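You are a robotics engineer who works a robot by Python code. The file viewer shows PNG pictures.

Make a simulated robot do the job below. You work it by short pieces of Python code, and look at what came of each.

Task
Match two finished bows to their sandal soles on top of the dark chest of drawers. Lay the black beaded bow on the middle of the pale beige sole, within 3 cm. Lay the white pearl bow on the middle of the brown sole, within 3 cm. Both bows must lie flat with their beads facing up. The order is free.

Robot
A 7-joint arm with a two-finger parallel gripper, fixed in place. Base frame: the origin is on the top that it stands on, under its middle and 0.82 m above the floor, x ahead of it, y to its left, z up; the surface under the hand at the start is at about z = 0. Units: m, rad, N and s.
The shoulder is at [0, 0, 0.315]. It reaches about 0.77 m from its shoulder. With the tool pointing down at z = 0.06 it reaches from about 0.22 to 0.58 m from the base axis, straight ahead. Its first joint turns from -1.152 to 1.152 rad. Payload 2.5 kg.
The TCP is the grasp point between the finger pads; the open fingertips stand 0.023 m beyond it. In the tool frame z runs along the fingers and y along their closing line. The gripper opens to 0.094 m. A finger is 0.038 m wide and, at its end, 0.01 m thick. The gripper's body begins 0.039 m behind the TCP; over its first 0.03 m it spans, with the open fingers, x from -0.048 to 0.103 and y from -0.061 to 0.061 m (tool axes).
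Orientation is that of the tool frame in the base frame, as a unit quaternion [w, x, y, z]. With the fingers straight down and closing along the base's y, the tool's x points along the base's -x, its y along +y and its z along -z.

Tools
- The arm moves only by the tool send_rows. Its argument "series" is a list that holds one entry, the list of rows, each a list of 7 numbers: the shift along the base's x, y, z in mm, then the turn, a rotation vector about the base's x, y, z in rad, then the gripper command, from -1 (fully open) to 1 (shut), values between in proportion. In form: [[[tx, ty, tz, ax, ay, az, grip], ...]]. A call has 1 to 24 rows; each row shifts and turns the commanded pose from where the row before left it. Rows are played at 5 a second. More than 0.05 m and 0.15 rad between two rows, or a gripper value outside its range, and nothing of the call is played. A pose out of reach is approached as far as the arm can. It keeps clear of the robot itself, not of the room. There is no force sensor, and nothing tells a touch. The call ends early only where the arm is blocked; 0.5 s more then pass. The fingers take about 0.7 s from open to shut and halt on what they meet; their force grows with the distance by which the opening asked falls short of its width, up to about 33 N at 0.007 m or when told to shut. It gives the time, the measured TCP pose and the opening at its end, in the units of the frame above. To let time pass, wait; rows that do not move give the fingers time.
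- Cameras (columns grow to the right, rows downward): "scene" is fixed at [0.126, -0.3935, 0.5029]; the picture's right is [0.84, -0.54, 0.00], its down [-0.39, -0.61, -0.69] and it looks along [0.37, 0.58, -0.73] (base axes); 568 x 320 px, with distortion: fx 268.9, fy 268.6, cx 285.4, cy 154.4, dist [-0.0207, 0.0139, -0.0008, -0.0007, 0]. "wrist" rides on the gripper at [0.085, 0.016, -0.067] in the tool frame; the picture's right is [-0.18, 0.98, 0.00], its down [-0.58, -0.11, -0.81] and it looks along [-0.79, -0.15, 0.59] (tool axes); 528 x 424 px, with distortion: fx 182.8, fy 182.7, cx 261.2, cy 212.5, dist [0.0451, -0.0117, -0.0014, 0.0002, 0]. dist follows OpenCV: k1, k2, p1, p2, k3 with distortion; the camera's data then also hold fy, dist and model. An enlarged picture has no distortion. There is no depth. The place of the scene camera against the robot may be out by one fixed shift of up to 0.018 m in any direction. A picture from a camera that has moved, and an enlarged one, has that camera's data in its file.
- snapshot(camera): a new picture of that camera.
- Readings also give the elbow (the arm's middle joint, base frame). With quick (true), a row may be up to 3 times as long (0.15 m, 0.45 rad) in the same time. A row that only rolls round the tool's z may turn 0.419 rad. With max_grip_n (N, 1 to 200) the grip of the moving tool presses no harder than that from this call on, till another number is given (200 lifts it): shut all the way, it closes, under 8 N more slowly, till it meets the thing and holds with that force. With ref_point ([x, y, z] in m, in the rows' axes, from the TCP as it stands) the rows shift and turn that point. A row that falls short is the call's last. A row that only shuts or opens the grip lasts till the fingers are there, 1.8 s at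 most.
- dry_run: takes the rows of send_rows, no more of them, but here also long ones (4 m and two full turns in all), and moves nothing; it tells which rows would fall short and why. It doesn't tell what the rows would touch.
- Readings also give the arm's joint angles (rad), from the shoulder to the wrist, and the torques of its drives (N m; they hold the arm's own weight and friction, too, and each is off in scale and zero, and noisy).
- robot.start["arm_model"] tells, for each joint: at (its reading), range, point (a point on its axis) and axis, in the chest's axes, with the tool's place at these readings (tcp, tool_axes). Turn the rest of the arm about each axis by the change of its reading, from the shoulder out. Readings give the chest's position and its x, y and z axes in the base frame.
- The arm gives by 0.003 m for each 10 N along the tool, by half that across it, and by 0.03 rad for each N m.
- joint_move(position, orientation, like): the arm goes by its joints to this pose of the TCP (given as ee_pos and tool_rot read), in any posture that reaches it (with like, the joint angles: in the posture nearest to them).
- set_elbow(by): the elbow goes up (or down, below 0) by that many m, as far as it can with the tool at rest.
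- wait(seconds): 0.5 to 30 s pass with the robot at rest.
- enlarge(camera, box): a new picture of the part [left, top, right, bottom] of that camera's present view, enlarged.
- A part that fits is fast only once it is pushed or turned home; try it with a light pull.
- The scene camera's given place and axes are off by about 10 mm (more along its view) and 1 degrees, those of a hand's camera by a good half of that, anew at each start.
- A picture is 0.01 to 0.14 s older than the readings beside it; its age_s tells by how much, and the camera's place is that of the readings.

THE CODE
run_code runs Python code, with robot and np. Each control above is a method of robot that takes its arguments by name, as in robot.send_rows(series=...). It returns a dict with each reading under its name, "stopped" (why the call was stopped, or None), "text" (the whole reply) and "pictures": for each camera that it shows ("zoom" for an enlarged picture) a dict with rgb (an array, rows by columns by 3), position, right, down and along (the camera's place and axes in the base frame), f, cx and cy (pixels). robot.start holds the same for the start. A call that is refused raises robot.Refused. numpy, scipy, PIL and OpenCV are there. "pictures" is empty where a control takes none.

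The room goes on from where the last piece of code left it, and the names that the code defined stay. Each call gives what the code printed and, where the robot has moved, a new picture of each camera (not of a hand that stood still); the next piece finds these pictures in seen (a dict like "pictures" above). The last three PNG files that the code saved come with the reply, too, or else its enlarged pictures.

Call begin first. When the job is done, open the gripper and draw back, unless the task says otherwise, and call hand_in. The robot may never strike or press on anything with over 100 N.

Request:
begin()

```text
The code runs in /workdir/runs/start0.
time_s: 0.0
ee_pos: [0.3346, 0.2001, 0.1924]
tool_rot: [0.0, 0.0, 1.0, 0.0]
finger_gap: 0.0941
joint angles: [-0.531, 0.494, 0.007, 1.904, -0.005, 0.744, 0.539]
joint torques: [-0.07, -9.0, 0.07, -3.66, 0.03, -0.05, 0.02]
elbow: [0.145, 0.0849, 0.5669]
chest position: [0.0002, 0.0002, 0.3149]
chest axes: [[1.0, 0.0004, 0.0], [-0.0004, 1.0, 0.0], [0.0, 0.0, 1.0]]
at 0 s; pictures: scene, wrist
```

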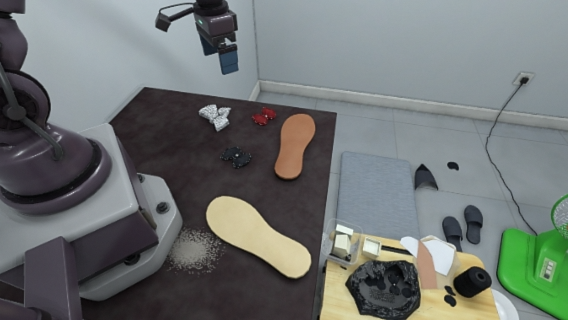

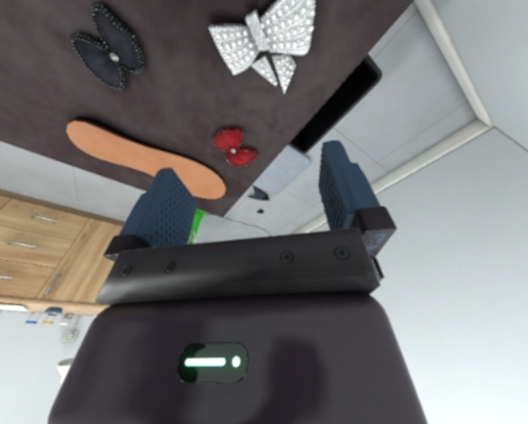

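```python
print(robot.start.keys())
for k,v in robot.start['pictures'].items():
    print(k,{a:(b if a!='rgb' else b.shape) for a,b in v.items()})
print(robot.start['arm_model'])
r=robot.enlarge(camera='scene',box=[180,85,330,190])
print({a:(b if a!='rgb' else b.shape) for a,b in r['pictures']['zoom'].items()})
r=robot.enlarge(camera='scene',box=[160,170,340,300])
r=robot.enlarge(camera='wrist',box=[50,0,330,210])
```

```text
dict_keys(['stopped', 'text', 'time_s', 'ee_pos', 'tool_rot', 'finger_gap', 'joint angles', 'joint torques', 'elbow', 'chest position', 'chest axes', 'pictures', 'arm_model'])
scene {'position': array([ 0.126 , -0.3935,  0.5029]), 'right': array([ 0.8402, -0.5423,  0.    ]), 'down': array([-0.3935, -0.6096, -0.6881]), 'along': array([ 0.3731,  0.5782, -0.7256]), 'f': 268.9, 'cx': 285.4, 'cy': 154.4, 'fy': 268.6, 'dist': array([-0.0207,  0.0139, -0.0008, -0.0007,  0.    ]), 'model': 'radial', 'age_s': 0.07, 'rgb': (320, 568, 3)}
wrist {'position': array([0.2501, 0.2143, 0.2592]), 'right': array([1.836e-01, 9.830e-01, 6.000e-04]), 'down': array([ 0.5819, -0.1092,  0.8058]), 'along': array([ 0.7923, -0.1476, -0.5921]), 'f': 182.8, 'cx': 261.2, 'cy': 212.5, 'fy': 182.7, 'dist': array([ 0.0451, -0.0117, -0.0014,  0.0002,  0.    ]), 'model': 'radial', 'age_s': 0.094, 'rgb': (424, 528, 3)}
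{'at': [-0.53023, 0.49428, 0.00698, 1.90328, -0.00489, 0.74403, 0.53966], 'range': [[-1.11701, 1.11701], [-1.46608, 2.05949], [-2.56563, 2.56563], [0.03491, 2.56563], [-2.86234, 2.86234], [-2.00713, 2.00713], [-3.00197, 3.00197]], 'point': [[0.0, 0.0, -0.115], [0.0, 0.0, 0.0], [0.0368, 0.0216, 0.0792], [0.1435, 0.0843, 0.2511], [0.2166, 0.128, 0.199], [0.3351, 0.199, 0.049], [0.3351, 0.199, -0.015]], 'axis': [[0.0, 0.0, -1.0], [-0.5057, 0.8627, 0.0], [0.4092, 0.2399, 0.8803], [-0.511, 0.8596, 0.0033], [0.581, 0.3482, -0.7357], [-0.5141, 0.8577, 0.0], [0.0001, 0.0, -1.0]], 'slides': [False, False, False, False, False, False, False], 'tcp': [0.3351, 0.199, -0.122], 'tool_axes': [[-1.0, -0.0003, -0.0001], [-0.0003, 1.0, 0.0], [0.0001, 0.0, -1.0]]}
{'position': array([ 0.126 , -0.3935,  0.5029]), 'right': array([ 0.8402, -0.5423,  0.    ]), 'down': array([-0.3935, -0.6096, -0.6881]), 'along': array([ 0.3731,  0.5782, -0.7256]), 'f': 814.0, 'cx': 376.2, 'cy': 210.7, 'age_s': 0.07, 'rgb': (319, 568, 3)}
at 0 s; pictures: 002_zoom.png, 003_zoom.png, 004_zoom.png
```

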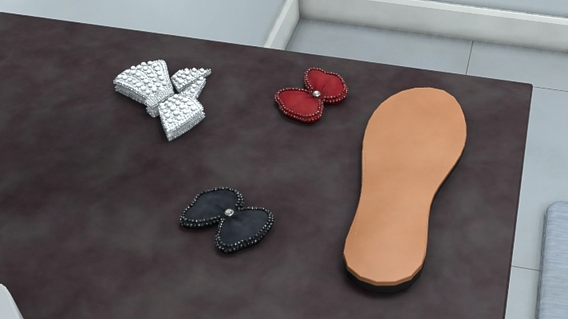

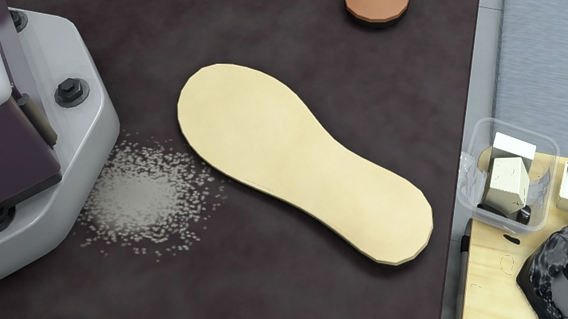

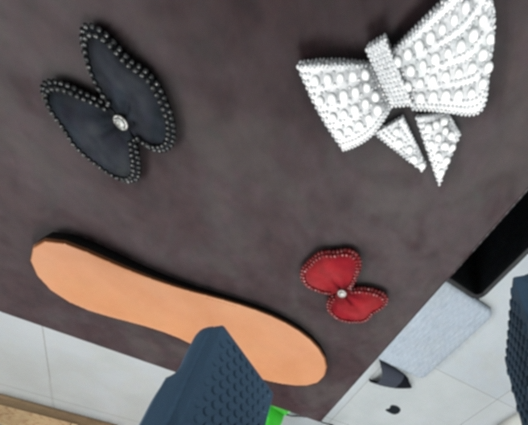

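```python
import cv2
from PIL import Image
from scipy.spatial.transform import Rotation as R
def ray(p,u,v):
    K=np.array([[p['f'],0,p['cx']],[0,p.get('fy',p['f']),p['cy']],[0,0,1]])
    d=np.array(p.get('dist',np.zeros(5)),float)
    x,y=cv2.undistortPoints(np.array([[[u,v]]],float),K,d)[0,0]
    r=p['along']+x*p['right']+y*p['down']
    return np.array(p['position']),r/np.linalg.norm(r)
def onz(p,u,v,z=0):
    o,r=ray(p,u,v); return o+r*(z-o[2])/r[2]
def proj(p,X):
    X=np.atleast_2d(X)-p['position']
    c=np.stack([X@p['right'],X@p['down'],X@p['along']],1)
    K=np.array([[p['f'],0,p['cx']],[0,p.get('fy',p['f']),p['cy']],[0,0,1]])
    d=np.array(p.get('dist',np.zeros(5)),float)
    return cv2.projectPoints(c,np.zeros(3),np.zeros(3),K,d)[0][:,0]
def tri(obs):
    A=np.zeros((3,3));b=np.zeros(3)
    for p,u,v in obs:
        o,r=ray(p,u,v);M=np.eye(3)-np.outer(r,r);A+=M;b+=M@o
    X=np.linalg.solve(A,b)
    return X,[np.round(proj(p,X)[0]-[u,v],1) for p,u,v in obs]
def topview(p,x0,x1,y0,y1,z=0,s=2000,name=None,grid=0.02):
    # picture: up=+x, left=+y
    H=int((x1-x0)*s);W=int((y1-y0)*s)
    xs=x1-(np.arange(H)+.5)/s; ys=y1-(np.arange(W)+.5)/s
    X,Y=np.meshgrid(xs,ys,indexing='ij')
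    P=np.stack([X.ravel(),Y.ravel(),np.full(X.size,z)],1)
    uv=proj(p,P).reshape(H,W,2).astype(np.float32)
    im=cv2.remap(p['rgb'],uv[...,0],uv[...,1],cv2.INTER_CUBIC)
    if grid:
        for x in np.arange(np.ceil(x0/grid)*grid,x1,grid):
            r=int((x1-x)*s); cv2.line(im,(0,r),(8,r),(0,255,0),1); cv2.putText(im,'%.2f'%x,(10,r+4),0,0.35,(0,255,0),1)
            for y in np.arange(np.ceil(y0/grid)*grid,y1,grid):
                cv2.circle(im,(int((y1-y)*s),r),1,(0,255,0),-1)
        for y in np.arange(np.ceil(y0/grid)*grid,y1,grid):
            c=int((y1-y)*s); cv2.putText(im,'%.2f'%y,(c-14,12),0,0.35,(0,255,255),1)
    if name: Image.fromarray(im).save(name)
    return im
np.set_printoptions(precision=4,suppress=True)
S0=robot.start['pictures']['scene'];W0=robot.start['pictures']['wrist']
print('black',tri([(S0,236.5,155),(W0,114,58)]))
print('red',tri([(S0,265.5,116),(W0,233.5,151)]))
print('white',tri([(S0,213,117),(W0,258,32)]))
topview(S0,0.1,0.65,-0.35,0.35,0,s=1400,name='a.png',grid=0.05)
topview(W0,0.1,0.65,-0.35,0.35,0,s=1400,name='b.png',grid=0.05)
```

```text
black (array([0.2784, 0.0572, 0.0183]), [array([ 2.2, -1.1]), array([-3.9, -8. ])])
red (array([0.4054, 0.1438, 0.025 ]), [array([-0.1,  0.1]), array([0.1, 0.2])])
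white (array([0.2816, 0.2053, 0.0376]), [array([ 2.2, -1. ]), array([ -0.7, -11.2])])
at 0 s; pictures: a.png, b.png
```

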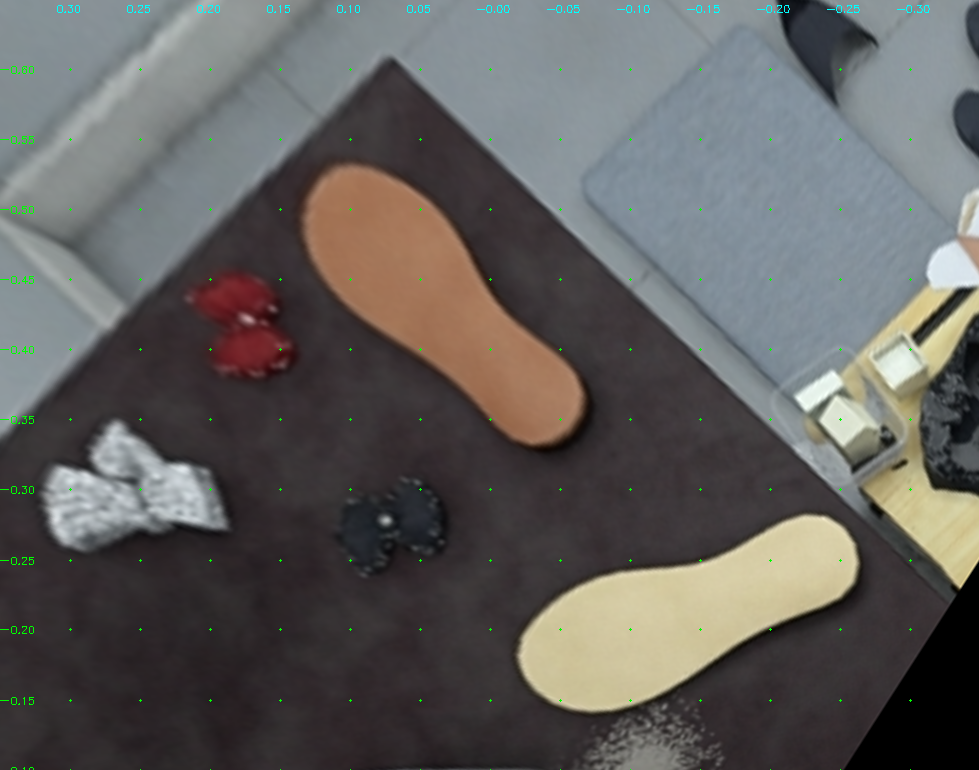

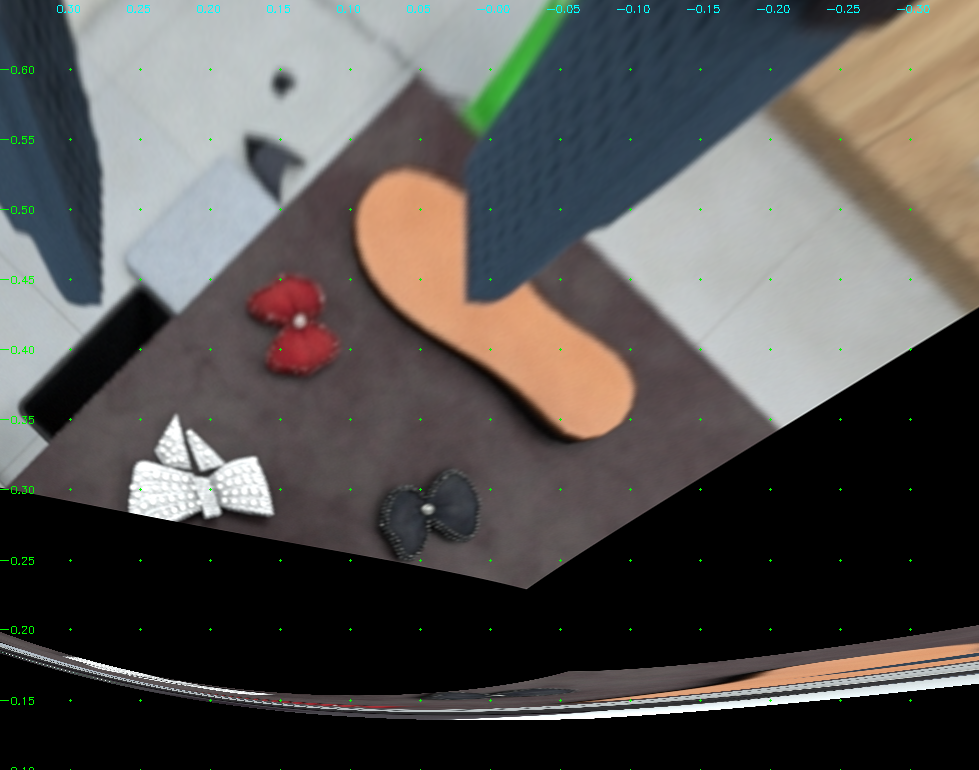

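```python
def q2R(q): return R.from_quat([q[1],q[2],q[3],q[0]])
R0=q2R([0,0,1,0])
def Rt(yaw=0,pitch=0): return R.from_euler('z',yaw,degrees=True)*R.from_euler('y',pitch,degrees=True)*R0
state={'pos':np.array(robot.start['ee_pos']),'R':q2R(robot.start['tool_rot']),'g':-1.0}
def mkrows(pos,Rn,g,step=0.04,astep=0.12):
    d=np.array(pos)-state['pos']; rv=(Rn*state['R'].inv()).as_rotvec()
    n=int(max(1,np.ceil(np.linalg.norm(d)/step),np.ceil(np.linalg.norm(rv)/astep)))
    return [[*(d/n*1000),*(rv/n),g] for _ in range(n)]
def info(r):
    print('t',r['time_s'],'pos',r['ee_pos'],'rot',np.round((q2R(r['tool_rot'])*R0.inv()).as_euler('ZYX',degrees=True),1),'gap',r['finger_gap'],'stopped',r['stopped'],'\n  q',r['joint angles'],'\n  tau',r['joint torques'])
def go(pos,Rn=None,g=None,step=0.04,astep=0.12,verbose=True,**kw):
    Rn=state['R'] if Rn is None else Rn; g=state['g'] if g is None else g
    rows=[[float(a) for a in r] for r in mkrows(pos,Rn,g,step,astep)]
    for i in range(0,len(rows),24):
        r=robot.send_rows(series=[rows[i:i+24]],**kw)
        if r['stopped']: break
    state.update(pos=np.array(pos,float),R=Rn,g=g)
    if r['stopped'] or np.linalg.norm(np.array(r['ee_pos'])-pos)>0.004:
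        print('!!',r['text']); state.update(pos=np.array(r['ee_pos']),R=q2R(r['tool_rot']))
    if verbose: info(r)
    return r
views=[]
def snap(name=None):
    r=robot.snapshot(camera='wrist'); p=r['pictures']['wrist']; p['ee']=np.array(r.get('ee_pos',state['pos'])); p['R']=q2R(r['tool_rot']) if 'tool_rot' in r else state['R']; views.append(p)
    if name: Image.fromarray(p['rgb']).resize((1056,848),Image.LANCZOS).save(name)
    return p
r=go([0.30,0.17,0.19],Rt(0,20)); print(r['text']); snap('v0.png')
r=go([0.30,0.05,0.19],Rt(0,20)); snap('v1.png')
```

```text
t 1.1 pos [0.299, 0.1706, 0.1917] rot [ 0.  20.   0.1] gap 0.0941 stopped None 
  q [-0.384, 0.538, 0.073, 1.881, 0.133, 1.044, 0.368] 
  tau [-0.43, -8.51, 0.06, -3.46, 0.07, 0.35, 0.04]
time_s: 1.1
ee_pos: [0.299, 0.1706, 0.1917]
tool_rot: [-0.174, 0.0, 0.985, 0.001]
finger_gap: 0.0941
joint angles: [-0.384, 0.538, 0.073, 1.881, 0.133, 1.044, 0.368]
joint torques: [-0.43, -8.51, 0.06, -3.46, 0.07, 0.35, 0.04]
elbow: [0.1629, 0.0682, 0.5579]
joints allow a turn about the tool's z of: [2.967, -4.363]
chest position: [0.0002, 0.0002, 0.3149]
chest axes: [[1.0, 0.0, 0.0], [0.0, 1.0, 0.0], [0.0, 0.0, 1.0]]
t 2.2 pos [0.2977, 0.0486, 0.1917] rot [-0.1 20.   0.1] gap 0.0941 stopped None 
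  q [-0.152, 0.452, -0.019, 2.032, 0.065, 1.004, 0.089] 
  tau [-0.59, -7.54, -0.07, -3.3, -0.06, 0.37, 0.05]
at 2 s; pictures: scene, wrist, v0.png, v1.png
```

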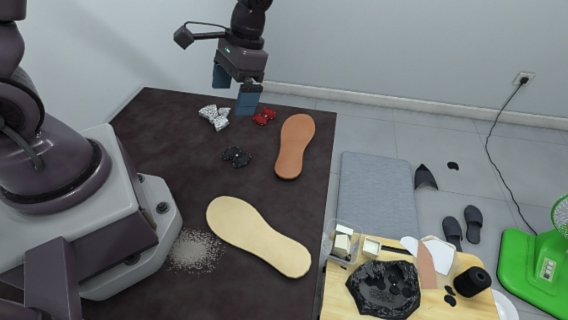

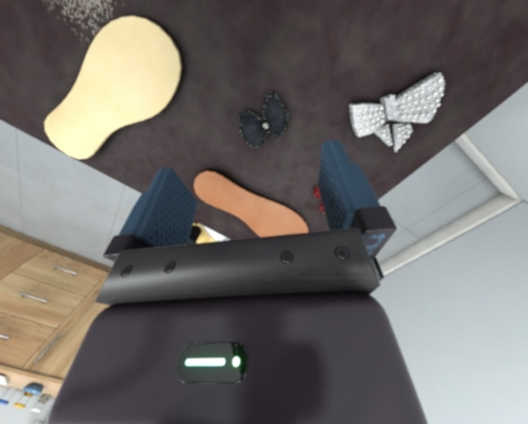

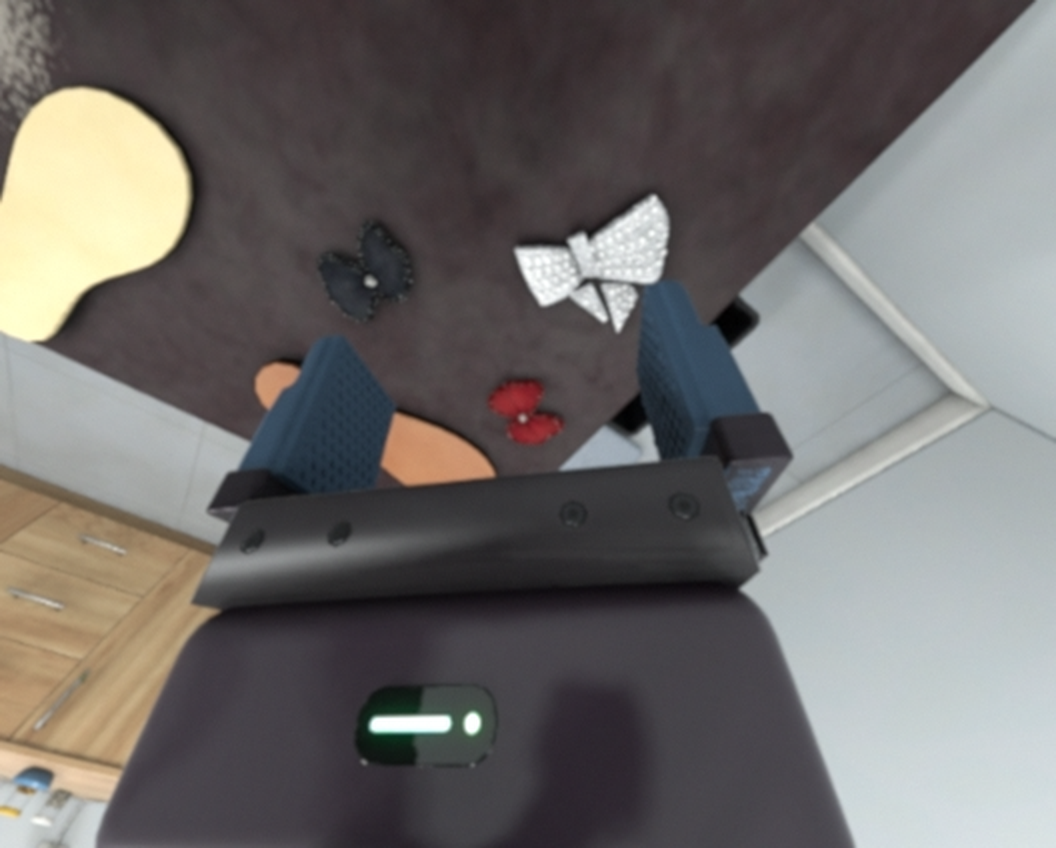

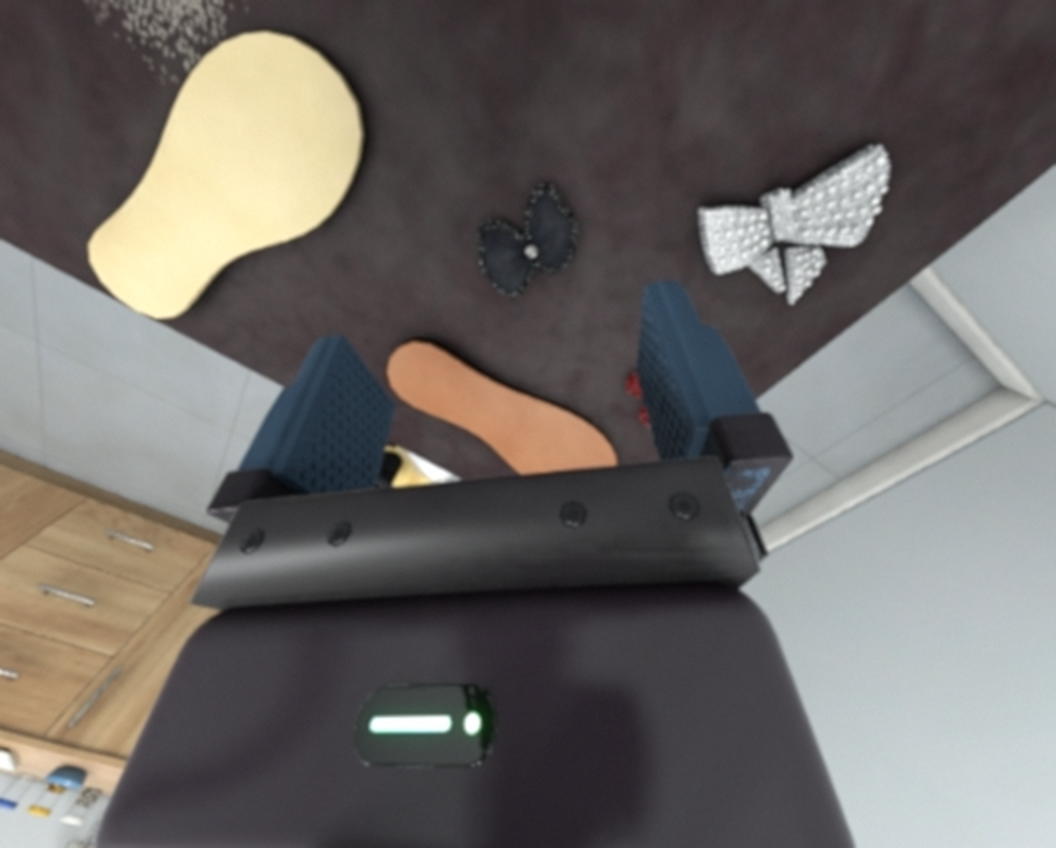

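```python
def zoomat(X,half=0.07,p=None,name=None):
    p=p or views[-1]
    u,v=proj(p,X)[0]; d=np.linalg.norm(np.array(X)-p['position']); h=max(44,half/d*p['f'])
    box=[int(max(0,u-h)),int(max(0,v-h*.8)),int(min(528,u+h)),int(min(424,v+h*.8))]
    z=robot.enlarge(camera='wrist',box=box)['pictures']['zoom']
    if name: Image.fromarray(z['rgb']).save(name)
    return z
B=np.array([0.28,0.05,0.01]);Wb=np.array([0.29,0.205,0.015])
Z={}
Z['b1']=zoomat(B); Z['w1']=zoomat(Wb,0.09)
r=go([0.31,0.05,0.11],Rt(0,15)); snap()
Z['b2']=zoomat(B); Z['w2']=zoomat(Wb,0.09)
r=go([0.31,0.20,0.11],Rt(0,15)); snap()
Z['b3']=zoomat(B); Z['w3']=zoomat(Wb,0.09)
for k in Z: print(k,Z[k]['rgb'].shape)
def mosaic(keys,name):
    ims=[Z[k]['rgb'] for k in keys]; H=max(i.shape[0] for i in ims)
    Image.fromarray(np.hstack([np.pad(i,((0,H-i.shape[0]),(0,530-i.shape[1]),(0,0))) for i in ims])).save(name)
mosaic(['b1','b2','b3'],'mb.png');mosaic(['w1','w2','w3'],'mw.png')
```

```text
t 3.1 pos [0.3117, 0.0494, 0.1103] rot [-0.1 15.3  0.2] gap 0.0941 stopped None 
  q [-0.145, 0.665, -0.014, 2.037, 0.073, 0.707, 0.072] 
  tau [0.4, -9.17, 0.23, -1.98, 0.12, 0.18, -0.04]
t 4.5 pos [0.3098, 0.199, 0.1119] rot [ 0.  15.2  0. ] gap 0.0941 stopped None 
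  q [-0.468, 0.75, 0.054, 1.834, 0.129, 0.792, 0.41] 
  tau [0.38, -10.29, 0.6, -2.49, 0.19, 0.1, -0.04]
b1 (425, 528, 3)
w1 (425, 528, 3)
b2 (425, 528, 3)
w2 (425, 528, 3)
b3 (425, 528, 3)
w3 (425, 528, 3)
at 4 s; pictures: scene, wrist, mb.png, mw.png
```

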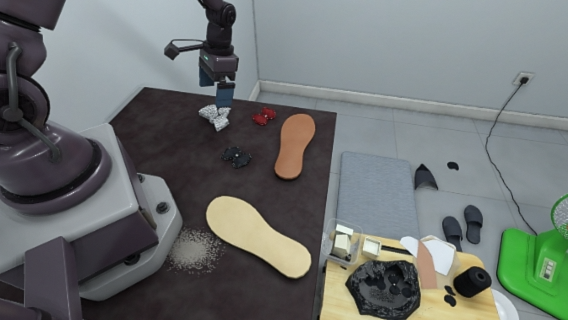

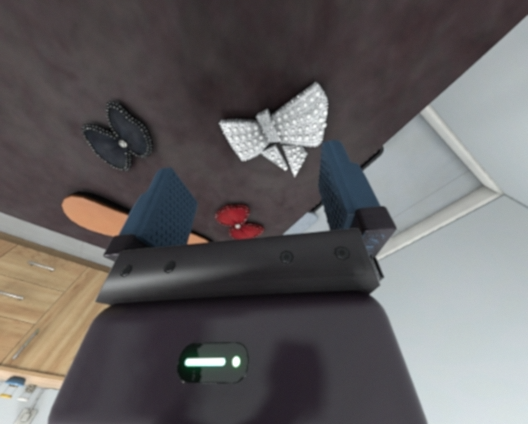

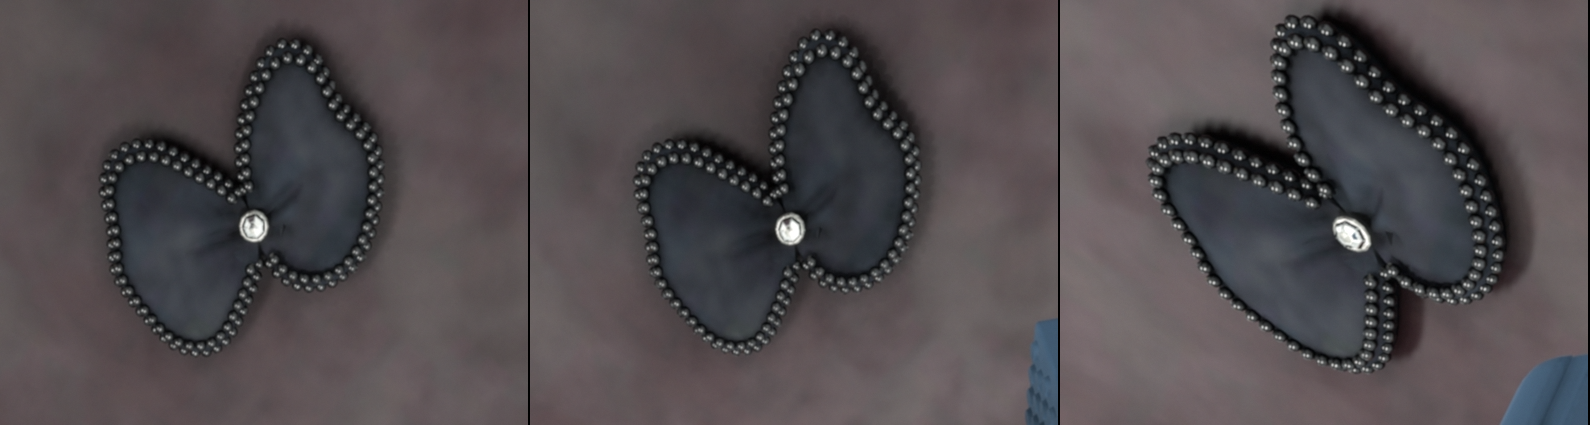

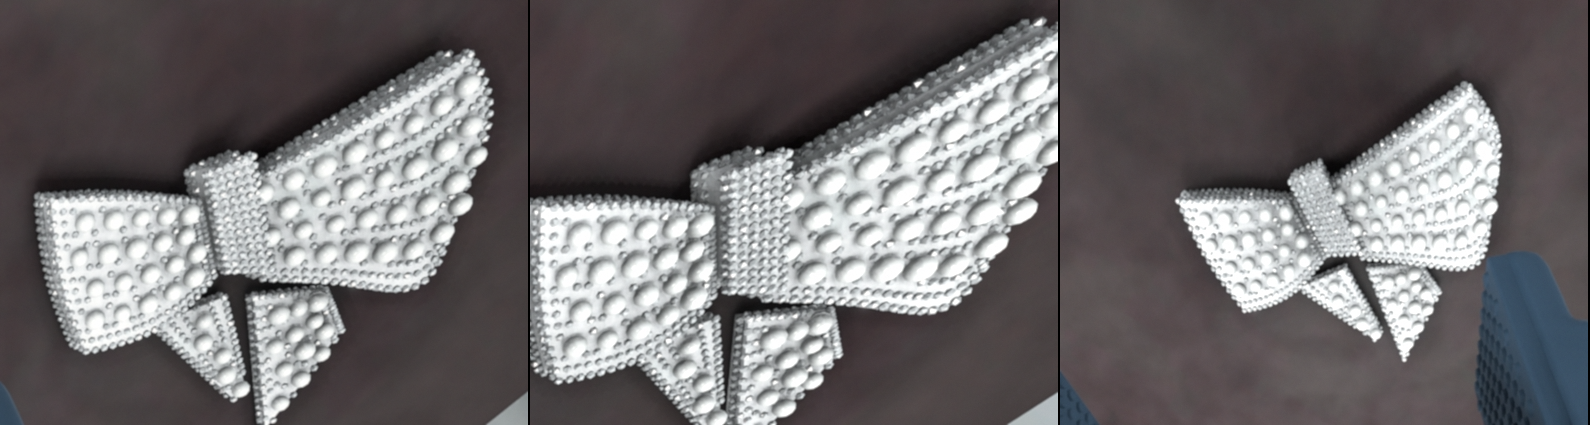

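```python
print('jewel',tri([(Z['b1'],254,226),(Z['b2'],790-530,229),(Z['b3'],1352-1060,233),(W0,114,58),(views[0],185.3,141)]))
print('jewel',tri([(Z['b1'],254,226),(Z['b2'],790-530,229),(Z['b3'],1352-1060,233)]))
print('black tip',tri([(Z['b1'],294,59),(Z['b2'],826-530,50),(Z['b3'],1297-1060,43)]))
print('white knot corner',tri([(Z['w1'],221,272),(Z['w2'],724-530,293),(Z['w3'],1327-1060,262)]))
print('white tail corner',tri([(Z['w1'],251,295),(Z['w2'],742-530,317),(Z['w3'],1369-1060,270)]))
print('white left corner',tri([(Z['w1'],52,204),(Z['w3'],1181-1060,201)]))
a=topview(Z['b2'],0.22,0.34,-0.01,0.11,0.012,s=5000,grid=0.01*2)
b=topview(Z['b3'],0.22,0.34,-0.01,0.11,0.012,s=5000,grid=0.02)
Image.fromarray(np.hstack([a,b])).save('a.png')
a=topview(Z['w3'],0.23,0.37,0.13,0.29,0.02,s=4500,grid=0.02)
b=topview(Z['w1'],0.23,0.37,0.13,0.29,0.02,s=4500,grid=0.02)
Image.fromarray(np.hstack([a,b])).save('b.png')
```

```text
jewel (array([0.285 , 0.0464, 0.0027]), [array([4., 7.]), array([-4. ,  0.9]), array([-4.3, -0.3]), array([-0.6, -2.2]), array([0.3, 0.1])])
jewel (array([0.2847, 0.0465, 0.0018]), [array([4.3, 4.7]), array([-3.6, -1.5]), array([-2.2, -3.6])])
black tip (array([0.2516, 0.0608, 0.0044]), [array([3.3, 4.7]), array([-3. , -1.7]), array([-2.3, -3.9])])
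white knot corner (array([0.306 , 0.2019, 0.0064]), [array([4. , 8.1]), array([-2.5,  1.4]), array([-2.5, -7.1])])
white tail corner (array([ 0.3153,  0.2157, -0.0039]), [array([3.4, 6.5]), array([-1.7, -0.3]), array([-1.8, -4.8])])
white left corner (array([0.2817, 0.1582, 0.0031]), [array([0.3, 2.8]), array([-0.6, -2.2])])
at 4 s; pictures: a.png, b.png
```

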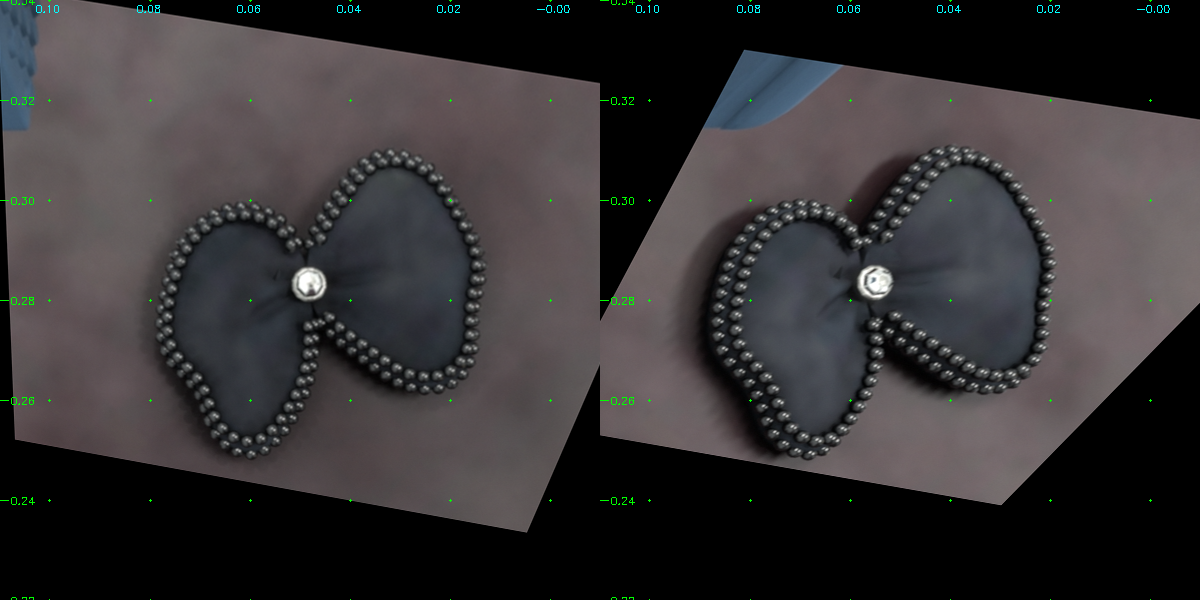

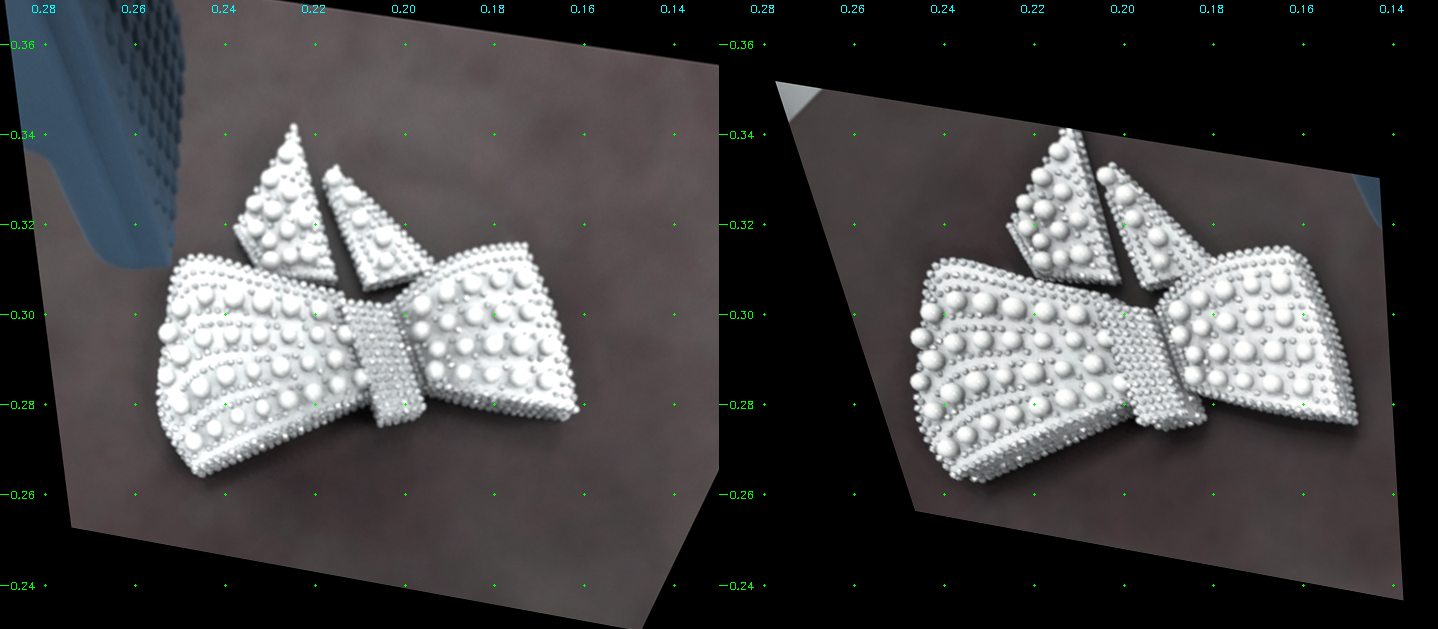

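```python
JB=np.array([0.285,0.0465,0.003]); JR=np.array([0.418,0.137,0.003])
cal=[]
def calview():
    robot.wait(seconds=0.5)
    p=snap(); e={'p':p}
    for nm,X in (('B',JB),('R',JR),('W',np.array([0.30,0.205,0.005])),('S',np.array([0.115,-0.135,0.0]))):
        if (X-p['position'])@p['along']<0.03: continue
        u,v=proj(p,X)[0]
        if 20<u<508 and 15<v<250:
            try: e[nm]=zoomat(X,0.06,p)
            except Exception as ex: print(nm,ex)
    cal.append(e)
poses=[([0.31,0.20,0.11],0,15),([0.36,0.14,0.13],0,0),([0.36,0.12,0.13],50,10),([0.33,0.10,0.12],95,10),([0.33,0.05,0.13],40,10),([0.38,0.08,0.13],-30,10),([0.33,0.06,0.12],-80,5),([0.30,-0.04,0.13],-50,15),([0.28,-0.10,0.15],-20,20),([0.38,0.0,0.15],10,20)]
for pos,yaw,pit in poses:
    rows=[[float(a) for a in x] for x in mkrows(pos,Rt(yaw,pit),-1)]
    r=go(pos,Rt(yaw,pit),verbose=False); calview(); print(r['ee_pos'],list(cal[-1].keys()))
ims=[cv2.resize(e['p']['rgb'],(396,318)) for e in cal]
Image.fromarray(np.vstack([np.hstack(ims[:5]),np.hstack(ims[5:])])).save('a.png')
```

```text
[0.3099, 0.1988, 0.112] ['p', 'B', 'R', 'W', 'S']
[0.3605, 0.1382, 0.1323] ['p', 'B', 'R']
[0.3613, 0.119, 0.1311] ['p', 'R', 'W']
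[0.3305, 0.099, 0.1234] ['p', 'B', 'R', 'W']
[0.3304, 0.0503, 0.1318] ['p', 'B', 'R', 'W']
[0.3814, 0.0782, 0.1315] ['p', 'B', 'R']
[0.3313, 0.0585, 0.1212] ['p', 'B', 'S']
[0.2995, -0.0417, 0.1316] ['p', 'B', 'S']
[0.2784, -0.1014, 0.1515] ['p', 'B']
[0.3809, -0.001, 0.1513] ['p', 'B', 'R', 'W']
at 25 s; pictures: scene, wrist, a.png
```

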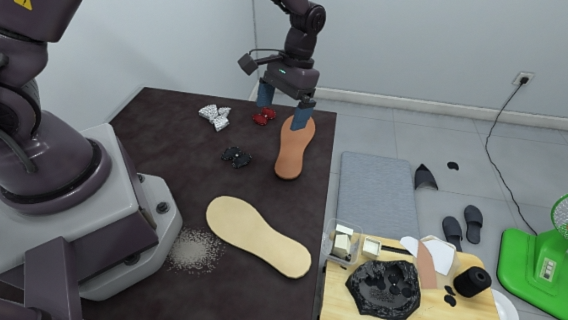

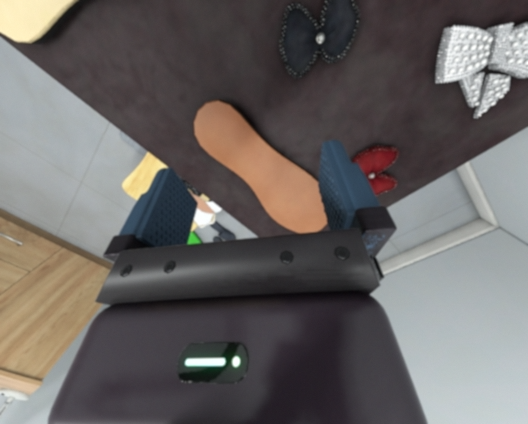

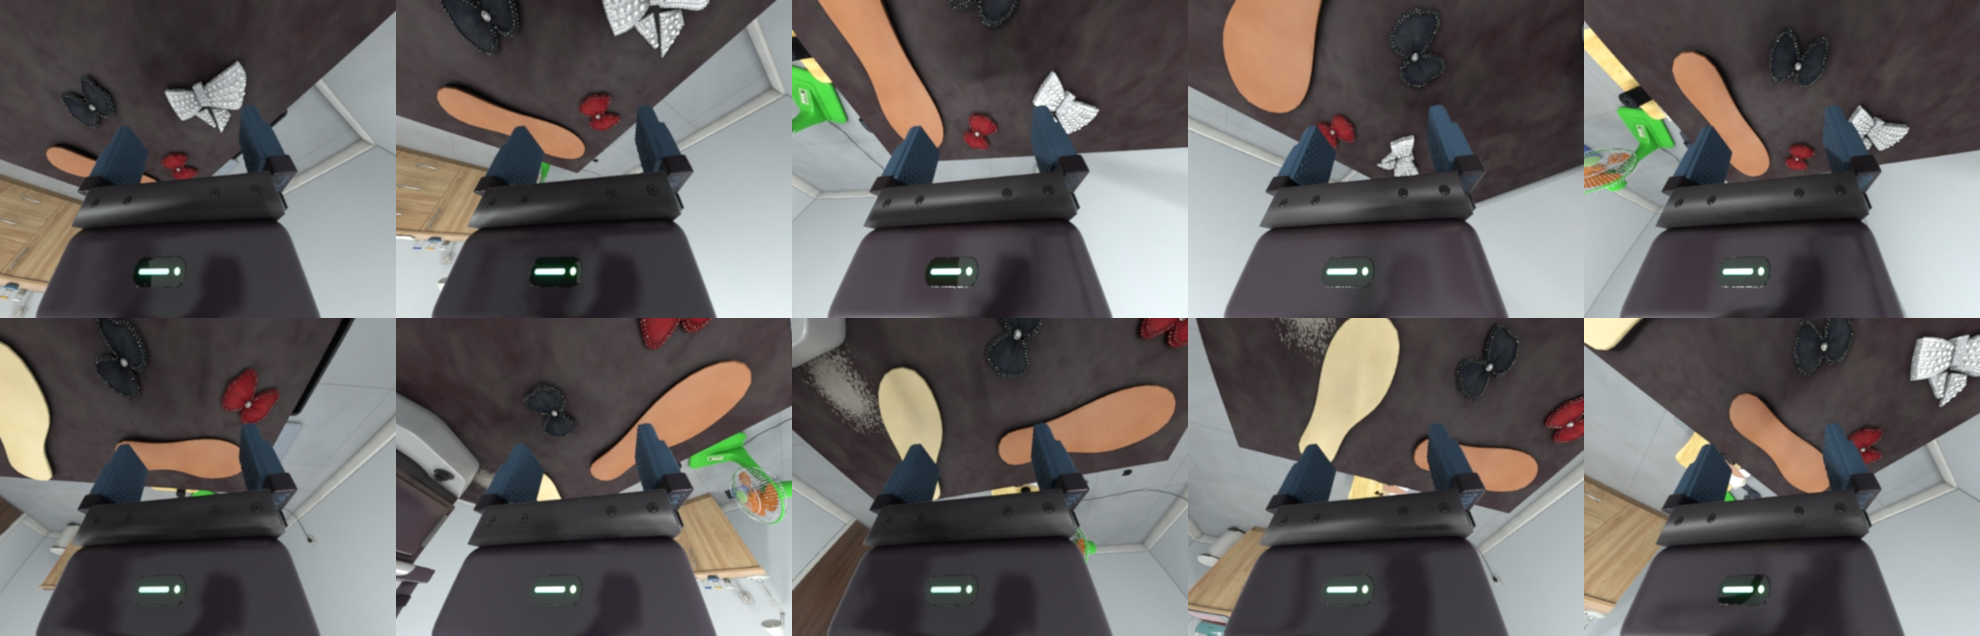

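```python
from scipy import ndimage as ni
from scipy.optimize import least_squares
def jewel(p,X,rad=0.015):
    u,v=proj(p,X)[0]; d=np.linalg.norm(X-p['position']); h=rad/d*p['f']*1.3
    g=p['rgb'][...,1].astype(float)
    yy,xx=np.mgrid[:g.shape[0],:g.shape[1]]
    m=np.hypot(xx-u,yy-v)<h
    if not m.any(): return None
    gs=ni.gaussian_filter(g,0.002/d*p['f']); i=np.argmax(gs*m); v0,u0=np.unravel_index(i,g.shape)
    m2=(np.hypot(xx-u0,yy-v0)<0.0075/d*p['f'])&(g>0.55*gs[v0,u0]+15)
    m2=ni.binary_fill_holes(ni.binary_closing(m2,iterations=2))
    l,n=ni.label(m2); 
    if l[v0,u0]==0: return None
    m2=l==l[v0,u0]
    return xx[m2].mean(),yy[m2].mean(),gs[v0,u0]
obs=[];tiles=[]
for i,e in enumerate(cal):
    for nm,X in (('B',JB),('R',JR)):
        if nm in e:
            j=jewel(e[nm],X)
            if j is None: continue
            im=e[nm]['rgb'].copy(); cv2.circle(im,(int(j[0]),int(j[1])),3,(0,255,0),-1); cv2.putText(im,'%d%s'%(i,nm),(10,50),0,1.5,(255,255,0),3)
            tiles.append(cv2.resize(im,(264,212))); obs.append((i,nm,j[0],j[1]))
while len(tiles)%6: tiles.append(tiles[0]*0)
Image.fromarray(np.vstack([np.hstack(tiles[k:k+6]) for k in range(0,len(tiles),6)])).save('a.png')
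print(obs)
```

```text
[(0, 'B', np.float64(270.4647201946472), np.float64(209.7550689375507)), (0, 'R', np.float64(279.58076923076925), np.float64(212.4269230769231)), (1, 'B', np.float64(266.27014755959135), np.float64(164.42867953083618)), (1, 'R', np.float64(267.0993103448276), np.float64(214.36137931034483)), (2, 'R', np.float64(263.61654135338347), np.float64(237.13684210526316)), (3, 'B', np.float64(216.83311772315653), np.float64(286.52069857697285)), (3, 'R', np.float64(241.21592442645075), np.float64(258.140350877193)), (4, 'B', np.float64(258.71128798842255), np.float64(247.99276410998553)), (4, 'R', np.float64(265.5612472160356), np.float64(234.19599109131403)), (5, 'B', np.float64(240.81508643268728), np.float64(188.11576741749607)), (5, 'R', np.float64(259.4099173553719), np.float64(193.44628099173553)), (6, 'B', np.float64(207.6214859437751), np.float64(174.34437751004015)), (7, 'B', np.float64(230.70721112076455), np.float64(135.5655951346655)), (8, 'B', np.float64(259.7077255537547), np.float64(180.60831982712048)), (9, 'B', np.float64(251.18375241779498), np.float64(210.81334622823985)), (9, 'R', np.float64(260.20304568527916), np.float64(217.28807106598984))]
at 25 s; pictures: a.png
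```

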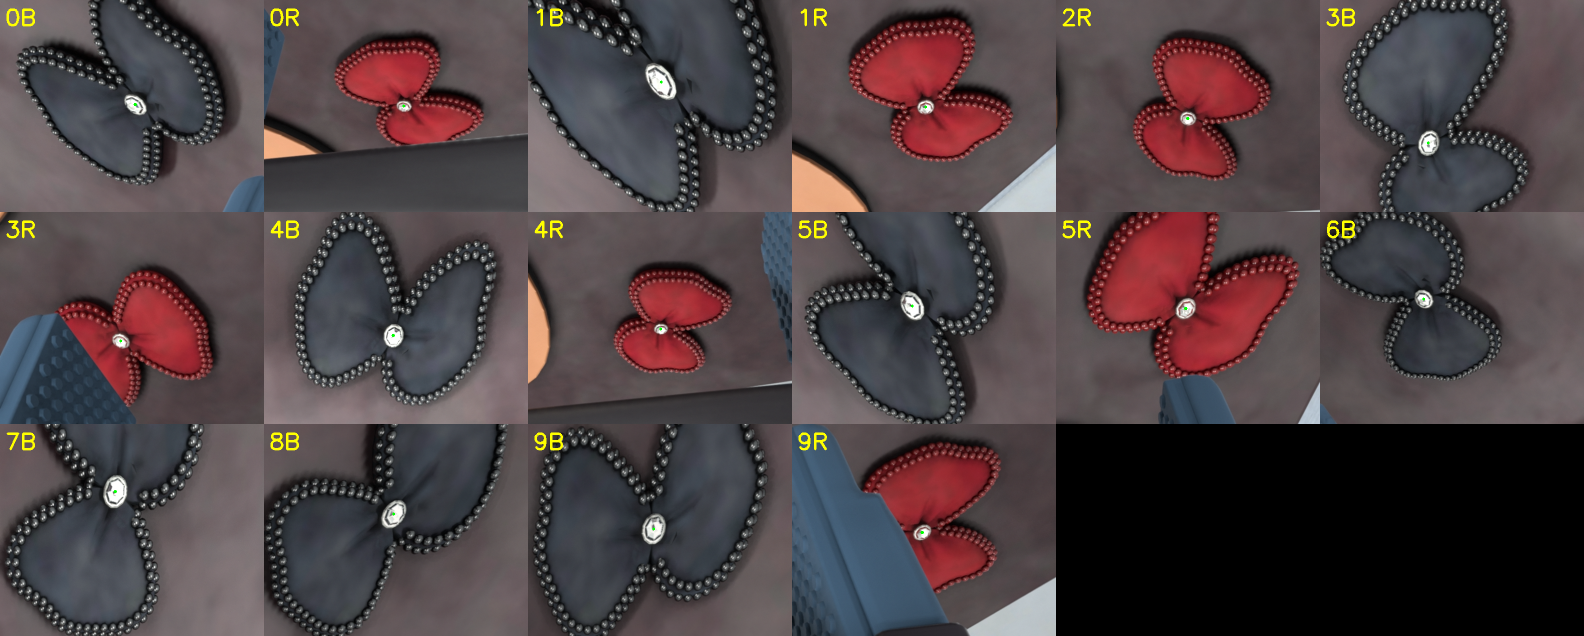

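```python
def corr(p,c):
    M=np.stack([p['right'],p['down'],p['along']],1)
    M2=M@R.from_rotvec(c[:3]).as_matrix(); q=dict(p)
    q['position']=p['position']+M@c[3:6]; q['right'],q['down'],q['along']=M2.T
    return q
allobs=[(cal[i][nm],nm,u,v) for i,nm,u,v in obs]+[(Z['b1'],'B',254,226),(Z['b2'],'B',260,229),(Z['b3'],'B',292,233),(W0,'B',114,58),(W0,'R',233.5,151)]
def res(x,pr=True):
    out=[]
    for p,nm,u,v in allobs:
        X=x[6:9] if nm=='B' else x[9:12]
        o,r=ray(corr(p,x[:6]),u,v); d=X-o; out+=list((d-r*(d@r))/0.001)
    if pr: out+=list(x[:3]/0.01)+list(x[3:6]/0.005)
    return np.array(out)
s=least_squares(res,np.r_[np.zeros(6),JB,JR]); C=s.x[:6]
print(s.x, np.sqrt(np.diag(np.linalg.inv(s.jac.T@s.jac))))
print(np.round(np.linalg.norm(res(s.x,False).reshape(-1,3),axis=1),1))
JB=s.x[6:9];JR=s.x[9:12]
cc=lambda p:corr(p,C)
print('black tip',tri([(cc(Z['b1']),294,59),(cc(Z['b2']),826-530,50),(cc(Z['b3']),1297-1060,43)]))
print('white knot corner',tri([(cc(Z['w1']),221,272),(cc(Z['w2']),724-530,293),(cc(Z['w3']),1327-1060,262)]))
print('white tail corner',tri([(cc(Z['w1']),251,295),(cc(Z['w2']),742-530,317),(cc(Z['w3']),1369-1060,270)]))
print('white left corner',tri([(cc(Z['w1']),52,204),(cc(Z['w3']),1181-1060,201)]))
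# fingertips in camera
p=cc(views[-1]); 
for sgn in (-1,1):
    for dx in (-0.01,0.01):
        X=p['ee']+p['R'].apply([dx,sgn*0.047,0.023]); print(sgn,dx,proj(p,X),proj(views[-1],X))
```

```text
[ 0.003  -0.0014  0.0084  0.008   0.0008 -0.0036  0.2835  0.0553  0.0037
  0.419   0.1459  0.003 ] [0.006  0.0043 0.0033 0.0012 0.0019 0.0017 0.0004 0.0004 0.0022 0.0007
 0.0006 0.0024]
[1.3 0.9 0.5 0.1 0.9 0.6 0.1 0.5 1.3 0.7 0.7 1.3 0.2 0.9 1.3 0.3 0.8 1.5
 0.2 0.9 0.3]
black tip (array([0.2508, 0.0701, 0.0067]), [array([2.5, 2.4]), array([-2.8, -3.8]), array([0.6, 1. ])])
white knot corner (array([0.3062, 0.2108, 0.0095]), [array([3.8, 6. ]), array([-2.3, -0.5]), array([-1.8, -4.3])])
white tail corner (array([ 0.3156,  0.2245, -0.0007]), [array([3.2, 4.6]), array([-1.6, -2.1]), array([-1.2, -2.2])])
white left corner (array([0.2814, 0.1673, 0.0061]), [array([ 0.2, -0.2]), array([0.1, 0. ])])
-1 -0.01 [[196.4416 199.3589]] [[205.2308 198.9319]]
-1 0.01 [[182.506  180.7397]] [[192.2308 179.7452]]
1 -0.01 [[321.27   181.6704]] [[334.9552 181.7913]]
1 0.01 [[323.5872 158.1889]] [[339.6265 157.4919]]
at 25 s; pictures: none, as the robot has not moved
```

```python
def hp(im,s1=1.5,s2=12):
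    g=im.astype(float).mean(2); return ni.gaussian_filter(g,s1)-ni.gaussian_filter(g,s2)
def zscan(pa,pb,x0,x1,y0,y1,zs=np.arange(-0.02,0.02,0.001)):
    out=[]
    for z in zs:
        a=hp(topview(pa,x0,x1,y0,y1,z,s=1000,grid=0));b=hp(topview(pb,x0,x1,y0,y1,z,s=1000,grid=0))
        out.append(np.corrcoef(a.ravel(),b.ravel())[0,1])
    i=int(np.argmax(out)); return round(zs[i],4),round(out[i],2)
P=[cc(e['p']) for e in cal]
V=[cc(v) for v in views[:4]]
for a,b in ((P[7],P[8]),(P[7],V[1]),(P[8],V[1]),(P[7],V[0])):
    print(zscan(a,b,0.10,0.135,-0.14,-0.09))
for a,b in ((V[2],V[3]),(V[2],P[0]),(P[3],P[0]),(P[4],V[3]),(P[3],V[2])):
    print(zscan(a,b,0.27,0.33,0.10,0.15),zscan(a,b,0.32,0.37,0.07,0.13))
ims=[topview(p,0.05,0.3,-0.3,0.0,0,s=1800,grid=0.05) for p in (P[7],P[8],V[1])]
Image.fromarray(np.hstack(ims)).save('a.png')
zf=robot.enlarge(camera='wrist',box=[100,120,400,280])['pictures']['zoom']
Image.fromarray(zf['rgb']).resize((1056,850),Image.LANCZOS).save('b.png')
```

```text
(np.float64(-0.02), np.float64(-0.06))
(np.float64(0.016), np.float64(-0.06))
(np.float64(0.0), np.float64(0.41))
(np.float64(-0.02), np.float64(0.09))
(np.float64(-0.004), np.float64(0.63)) (np.float64(-0.006), np.float64(0.03))
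(np.float64(-0.006), np.float64(0.58)) (np.float64(-0.003), np.float64(0.02))
(np.float64(-0.007), np.float64(0.63)) (np.float64(0.009), np.float64(0.0))
(np.float64(-0.005), np.float64(0.72)) (np.float64(-0.004), np.float64(0.12))
(np.float64(-0.002), np.float64(0.37)) (np.float64(0.01), np.float64(0.09))
at 25 s; pictures: a.png, b.png
```

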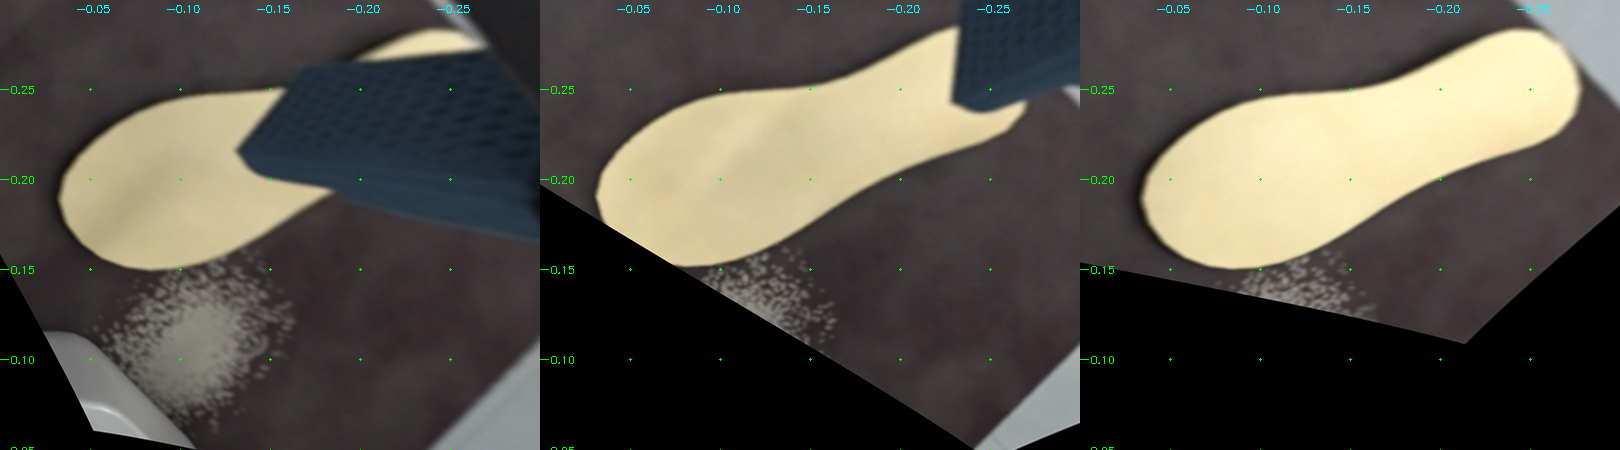

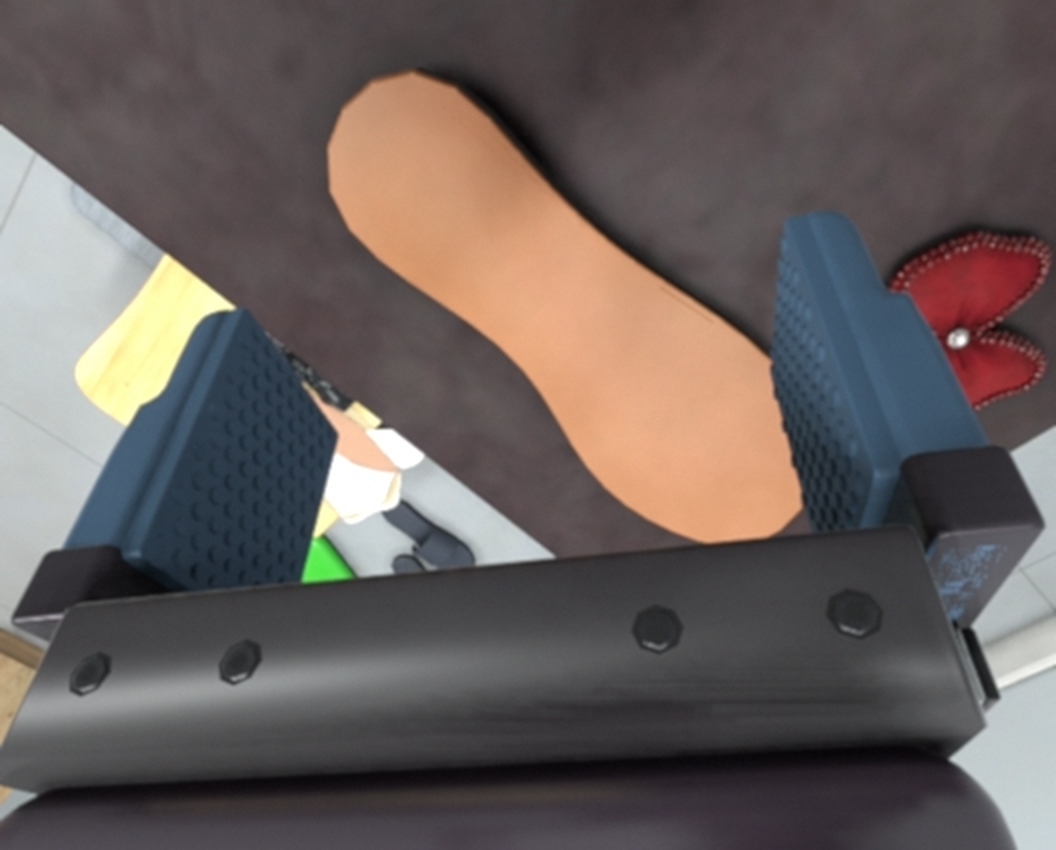

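```python
pz=cc(zf); ee=views[-1]['ee'];Re=views[-1]['R']
for (u,v,y) in ((243,310,-0.047),(337,432,-0.047),(785,222,0.047),(773,360,0.047),(133,557,-0.047),(874,480,0.047)):
    o,r=ray(pz,u/2-.25,v/2-.25); o=Re.inv().apply(o-ee); r=Re.inv().apply(r)
    print(o,o+r*(y-o[1])/r[1])
# soles: height by silhouettes
def solemask(p,kind):
    im=p['rgb'].astype(int); r,g,b=im[...,0],im[...,1],im[...,2]
    return ((r>130)&(r-b>30)).astype(np.uint8)*255
for z in (0.0,0.005,0.01):
    pass
ims=[]
for z in (0.0,0.008):
    row=[]
    acc=[]
    for p in (P[1],P[4],P[9],P[6],P[7]):
        q=dict(p); q['rgb']=solemask(p,0); acc.append(topview(q,0.3,0.56,-0.12,0.14,z,s=2500,grid=0))
    im=np.zeros(acc[0].shape+(3,),np.uint8)
    for a,col in zip(acc,[(255,0,0),(0,255,0),(80,80,255),(255,255,0),(255,255,255)]):
        im[cv2.Canny(a,100,200)>0]=col
    ims.append(im)
Image.fromarray(np.hstack(ims)).save('a.png')
```

```text
[ 0.0871  0.0226 -0.0704] [ 0.023 -0.047  0.021]
[ 0.0871  0.0226 -0.0704] [-0.0118 -0.047   0.0217]
[ 0.0871  0.0226 -0.0704] [0.0165 0.047  0.0288]
[ 0.0871  0.0226 -0.0704] [-0.0171  0.047   0.0298]
[ 0.0871  0.0226 -0.0704] [ 0.0236 -0.047  -0.0282]
[ 0.0871  0.0226 -0.0704] [ 0.0159  0.047  -0.0242]
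at 25 s; pictures: a.png
```

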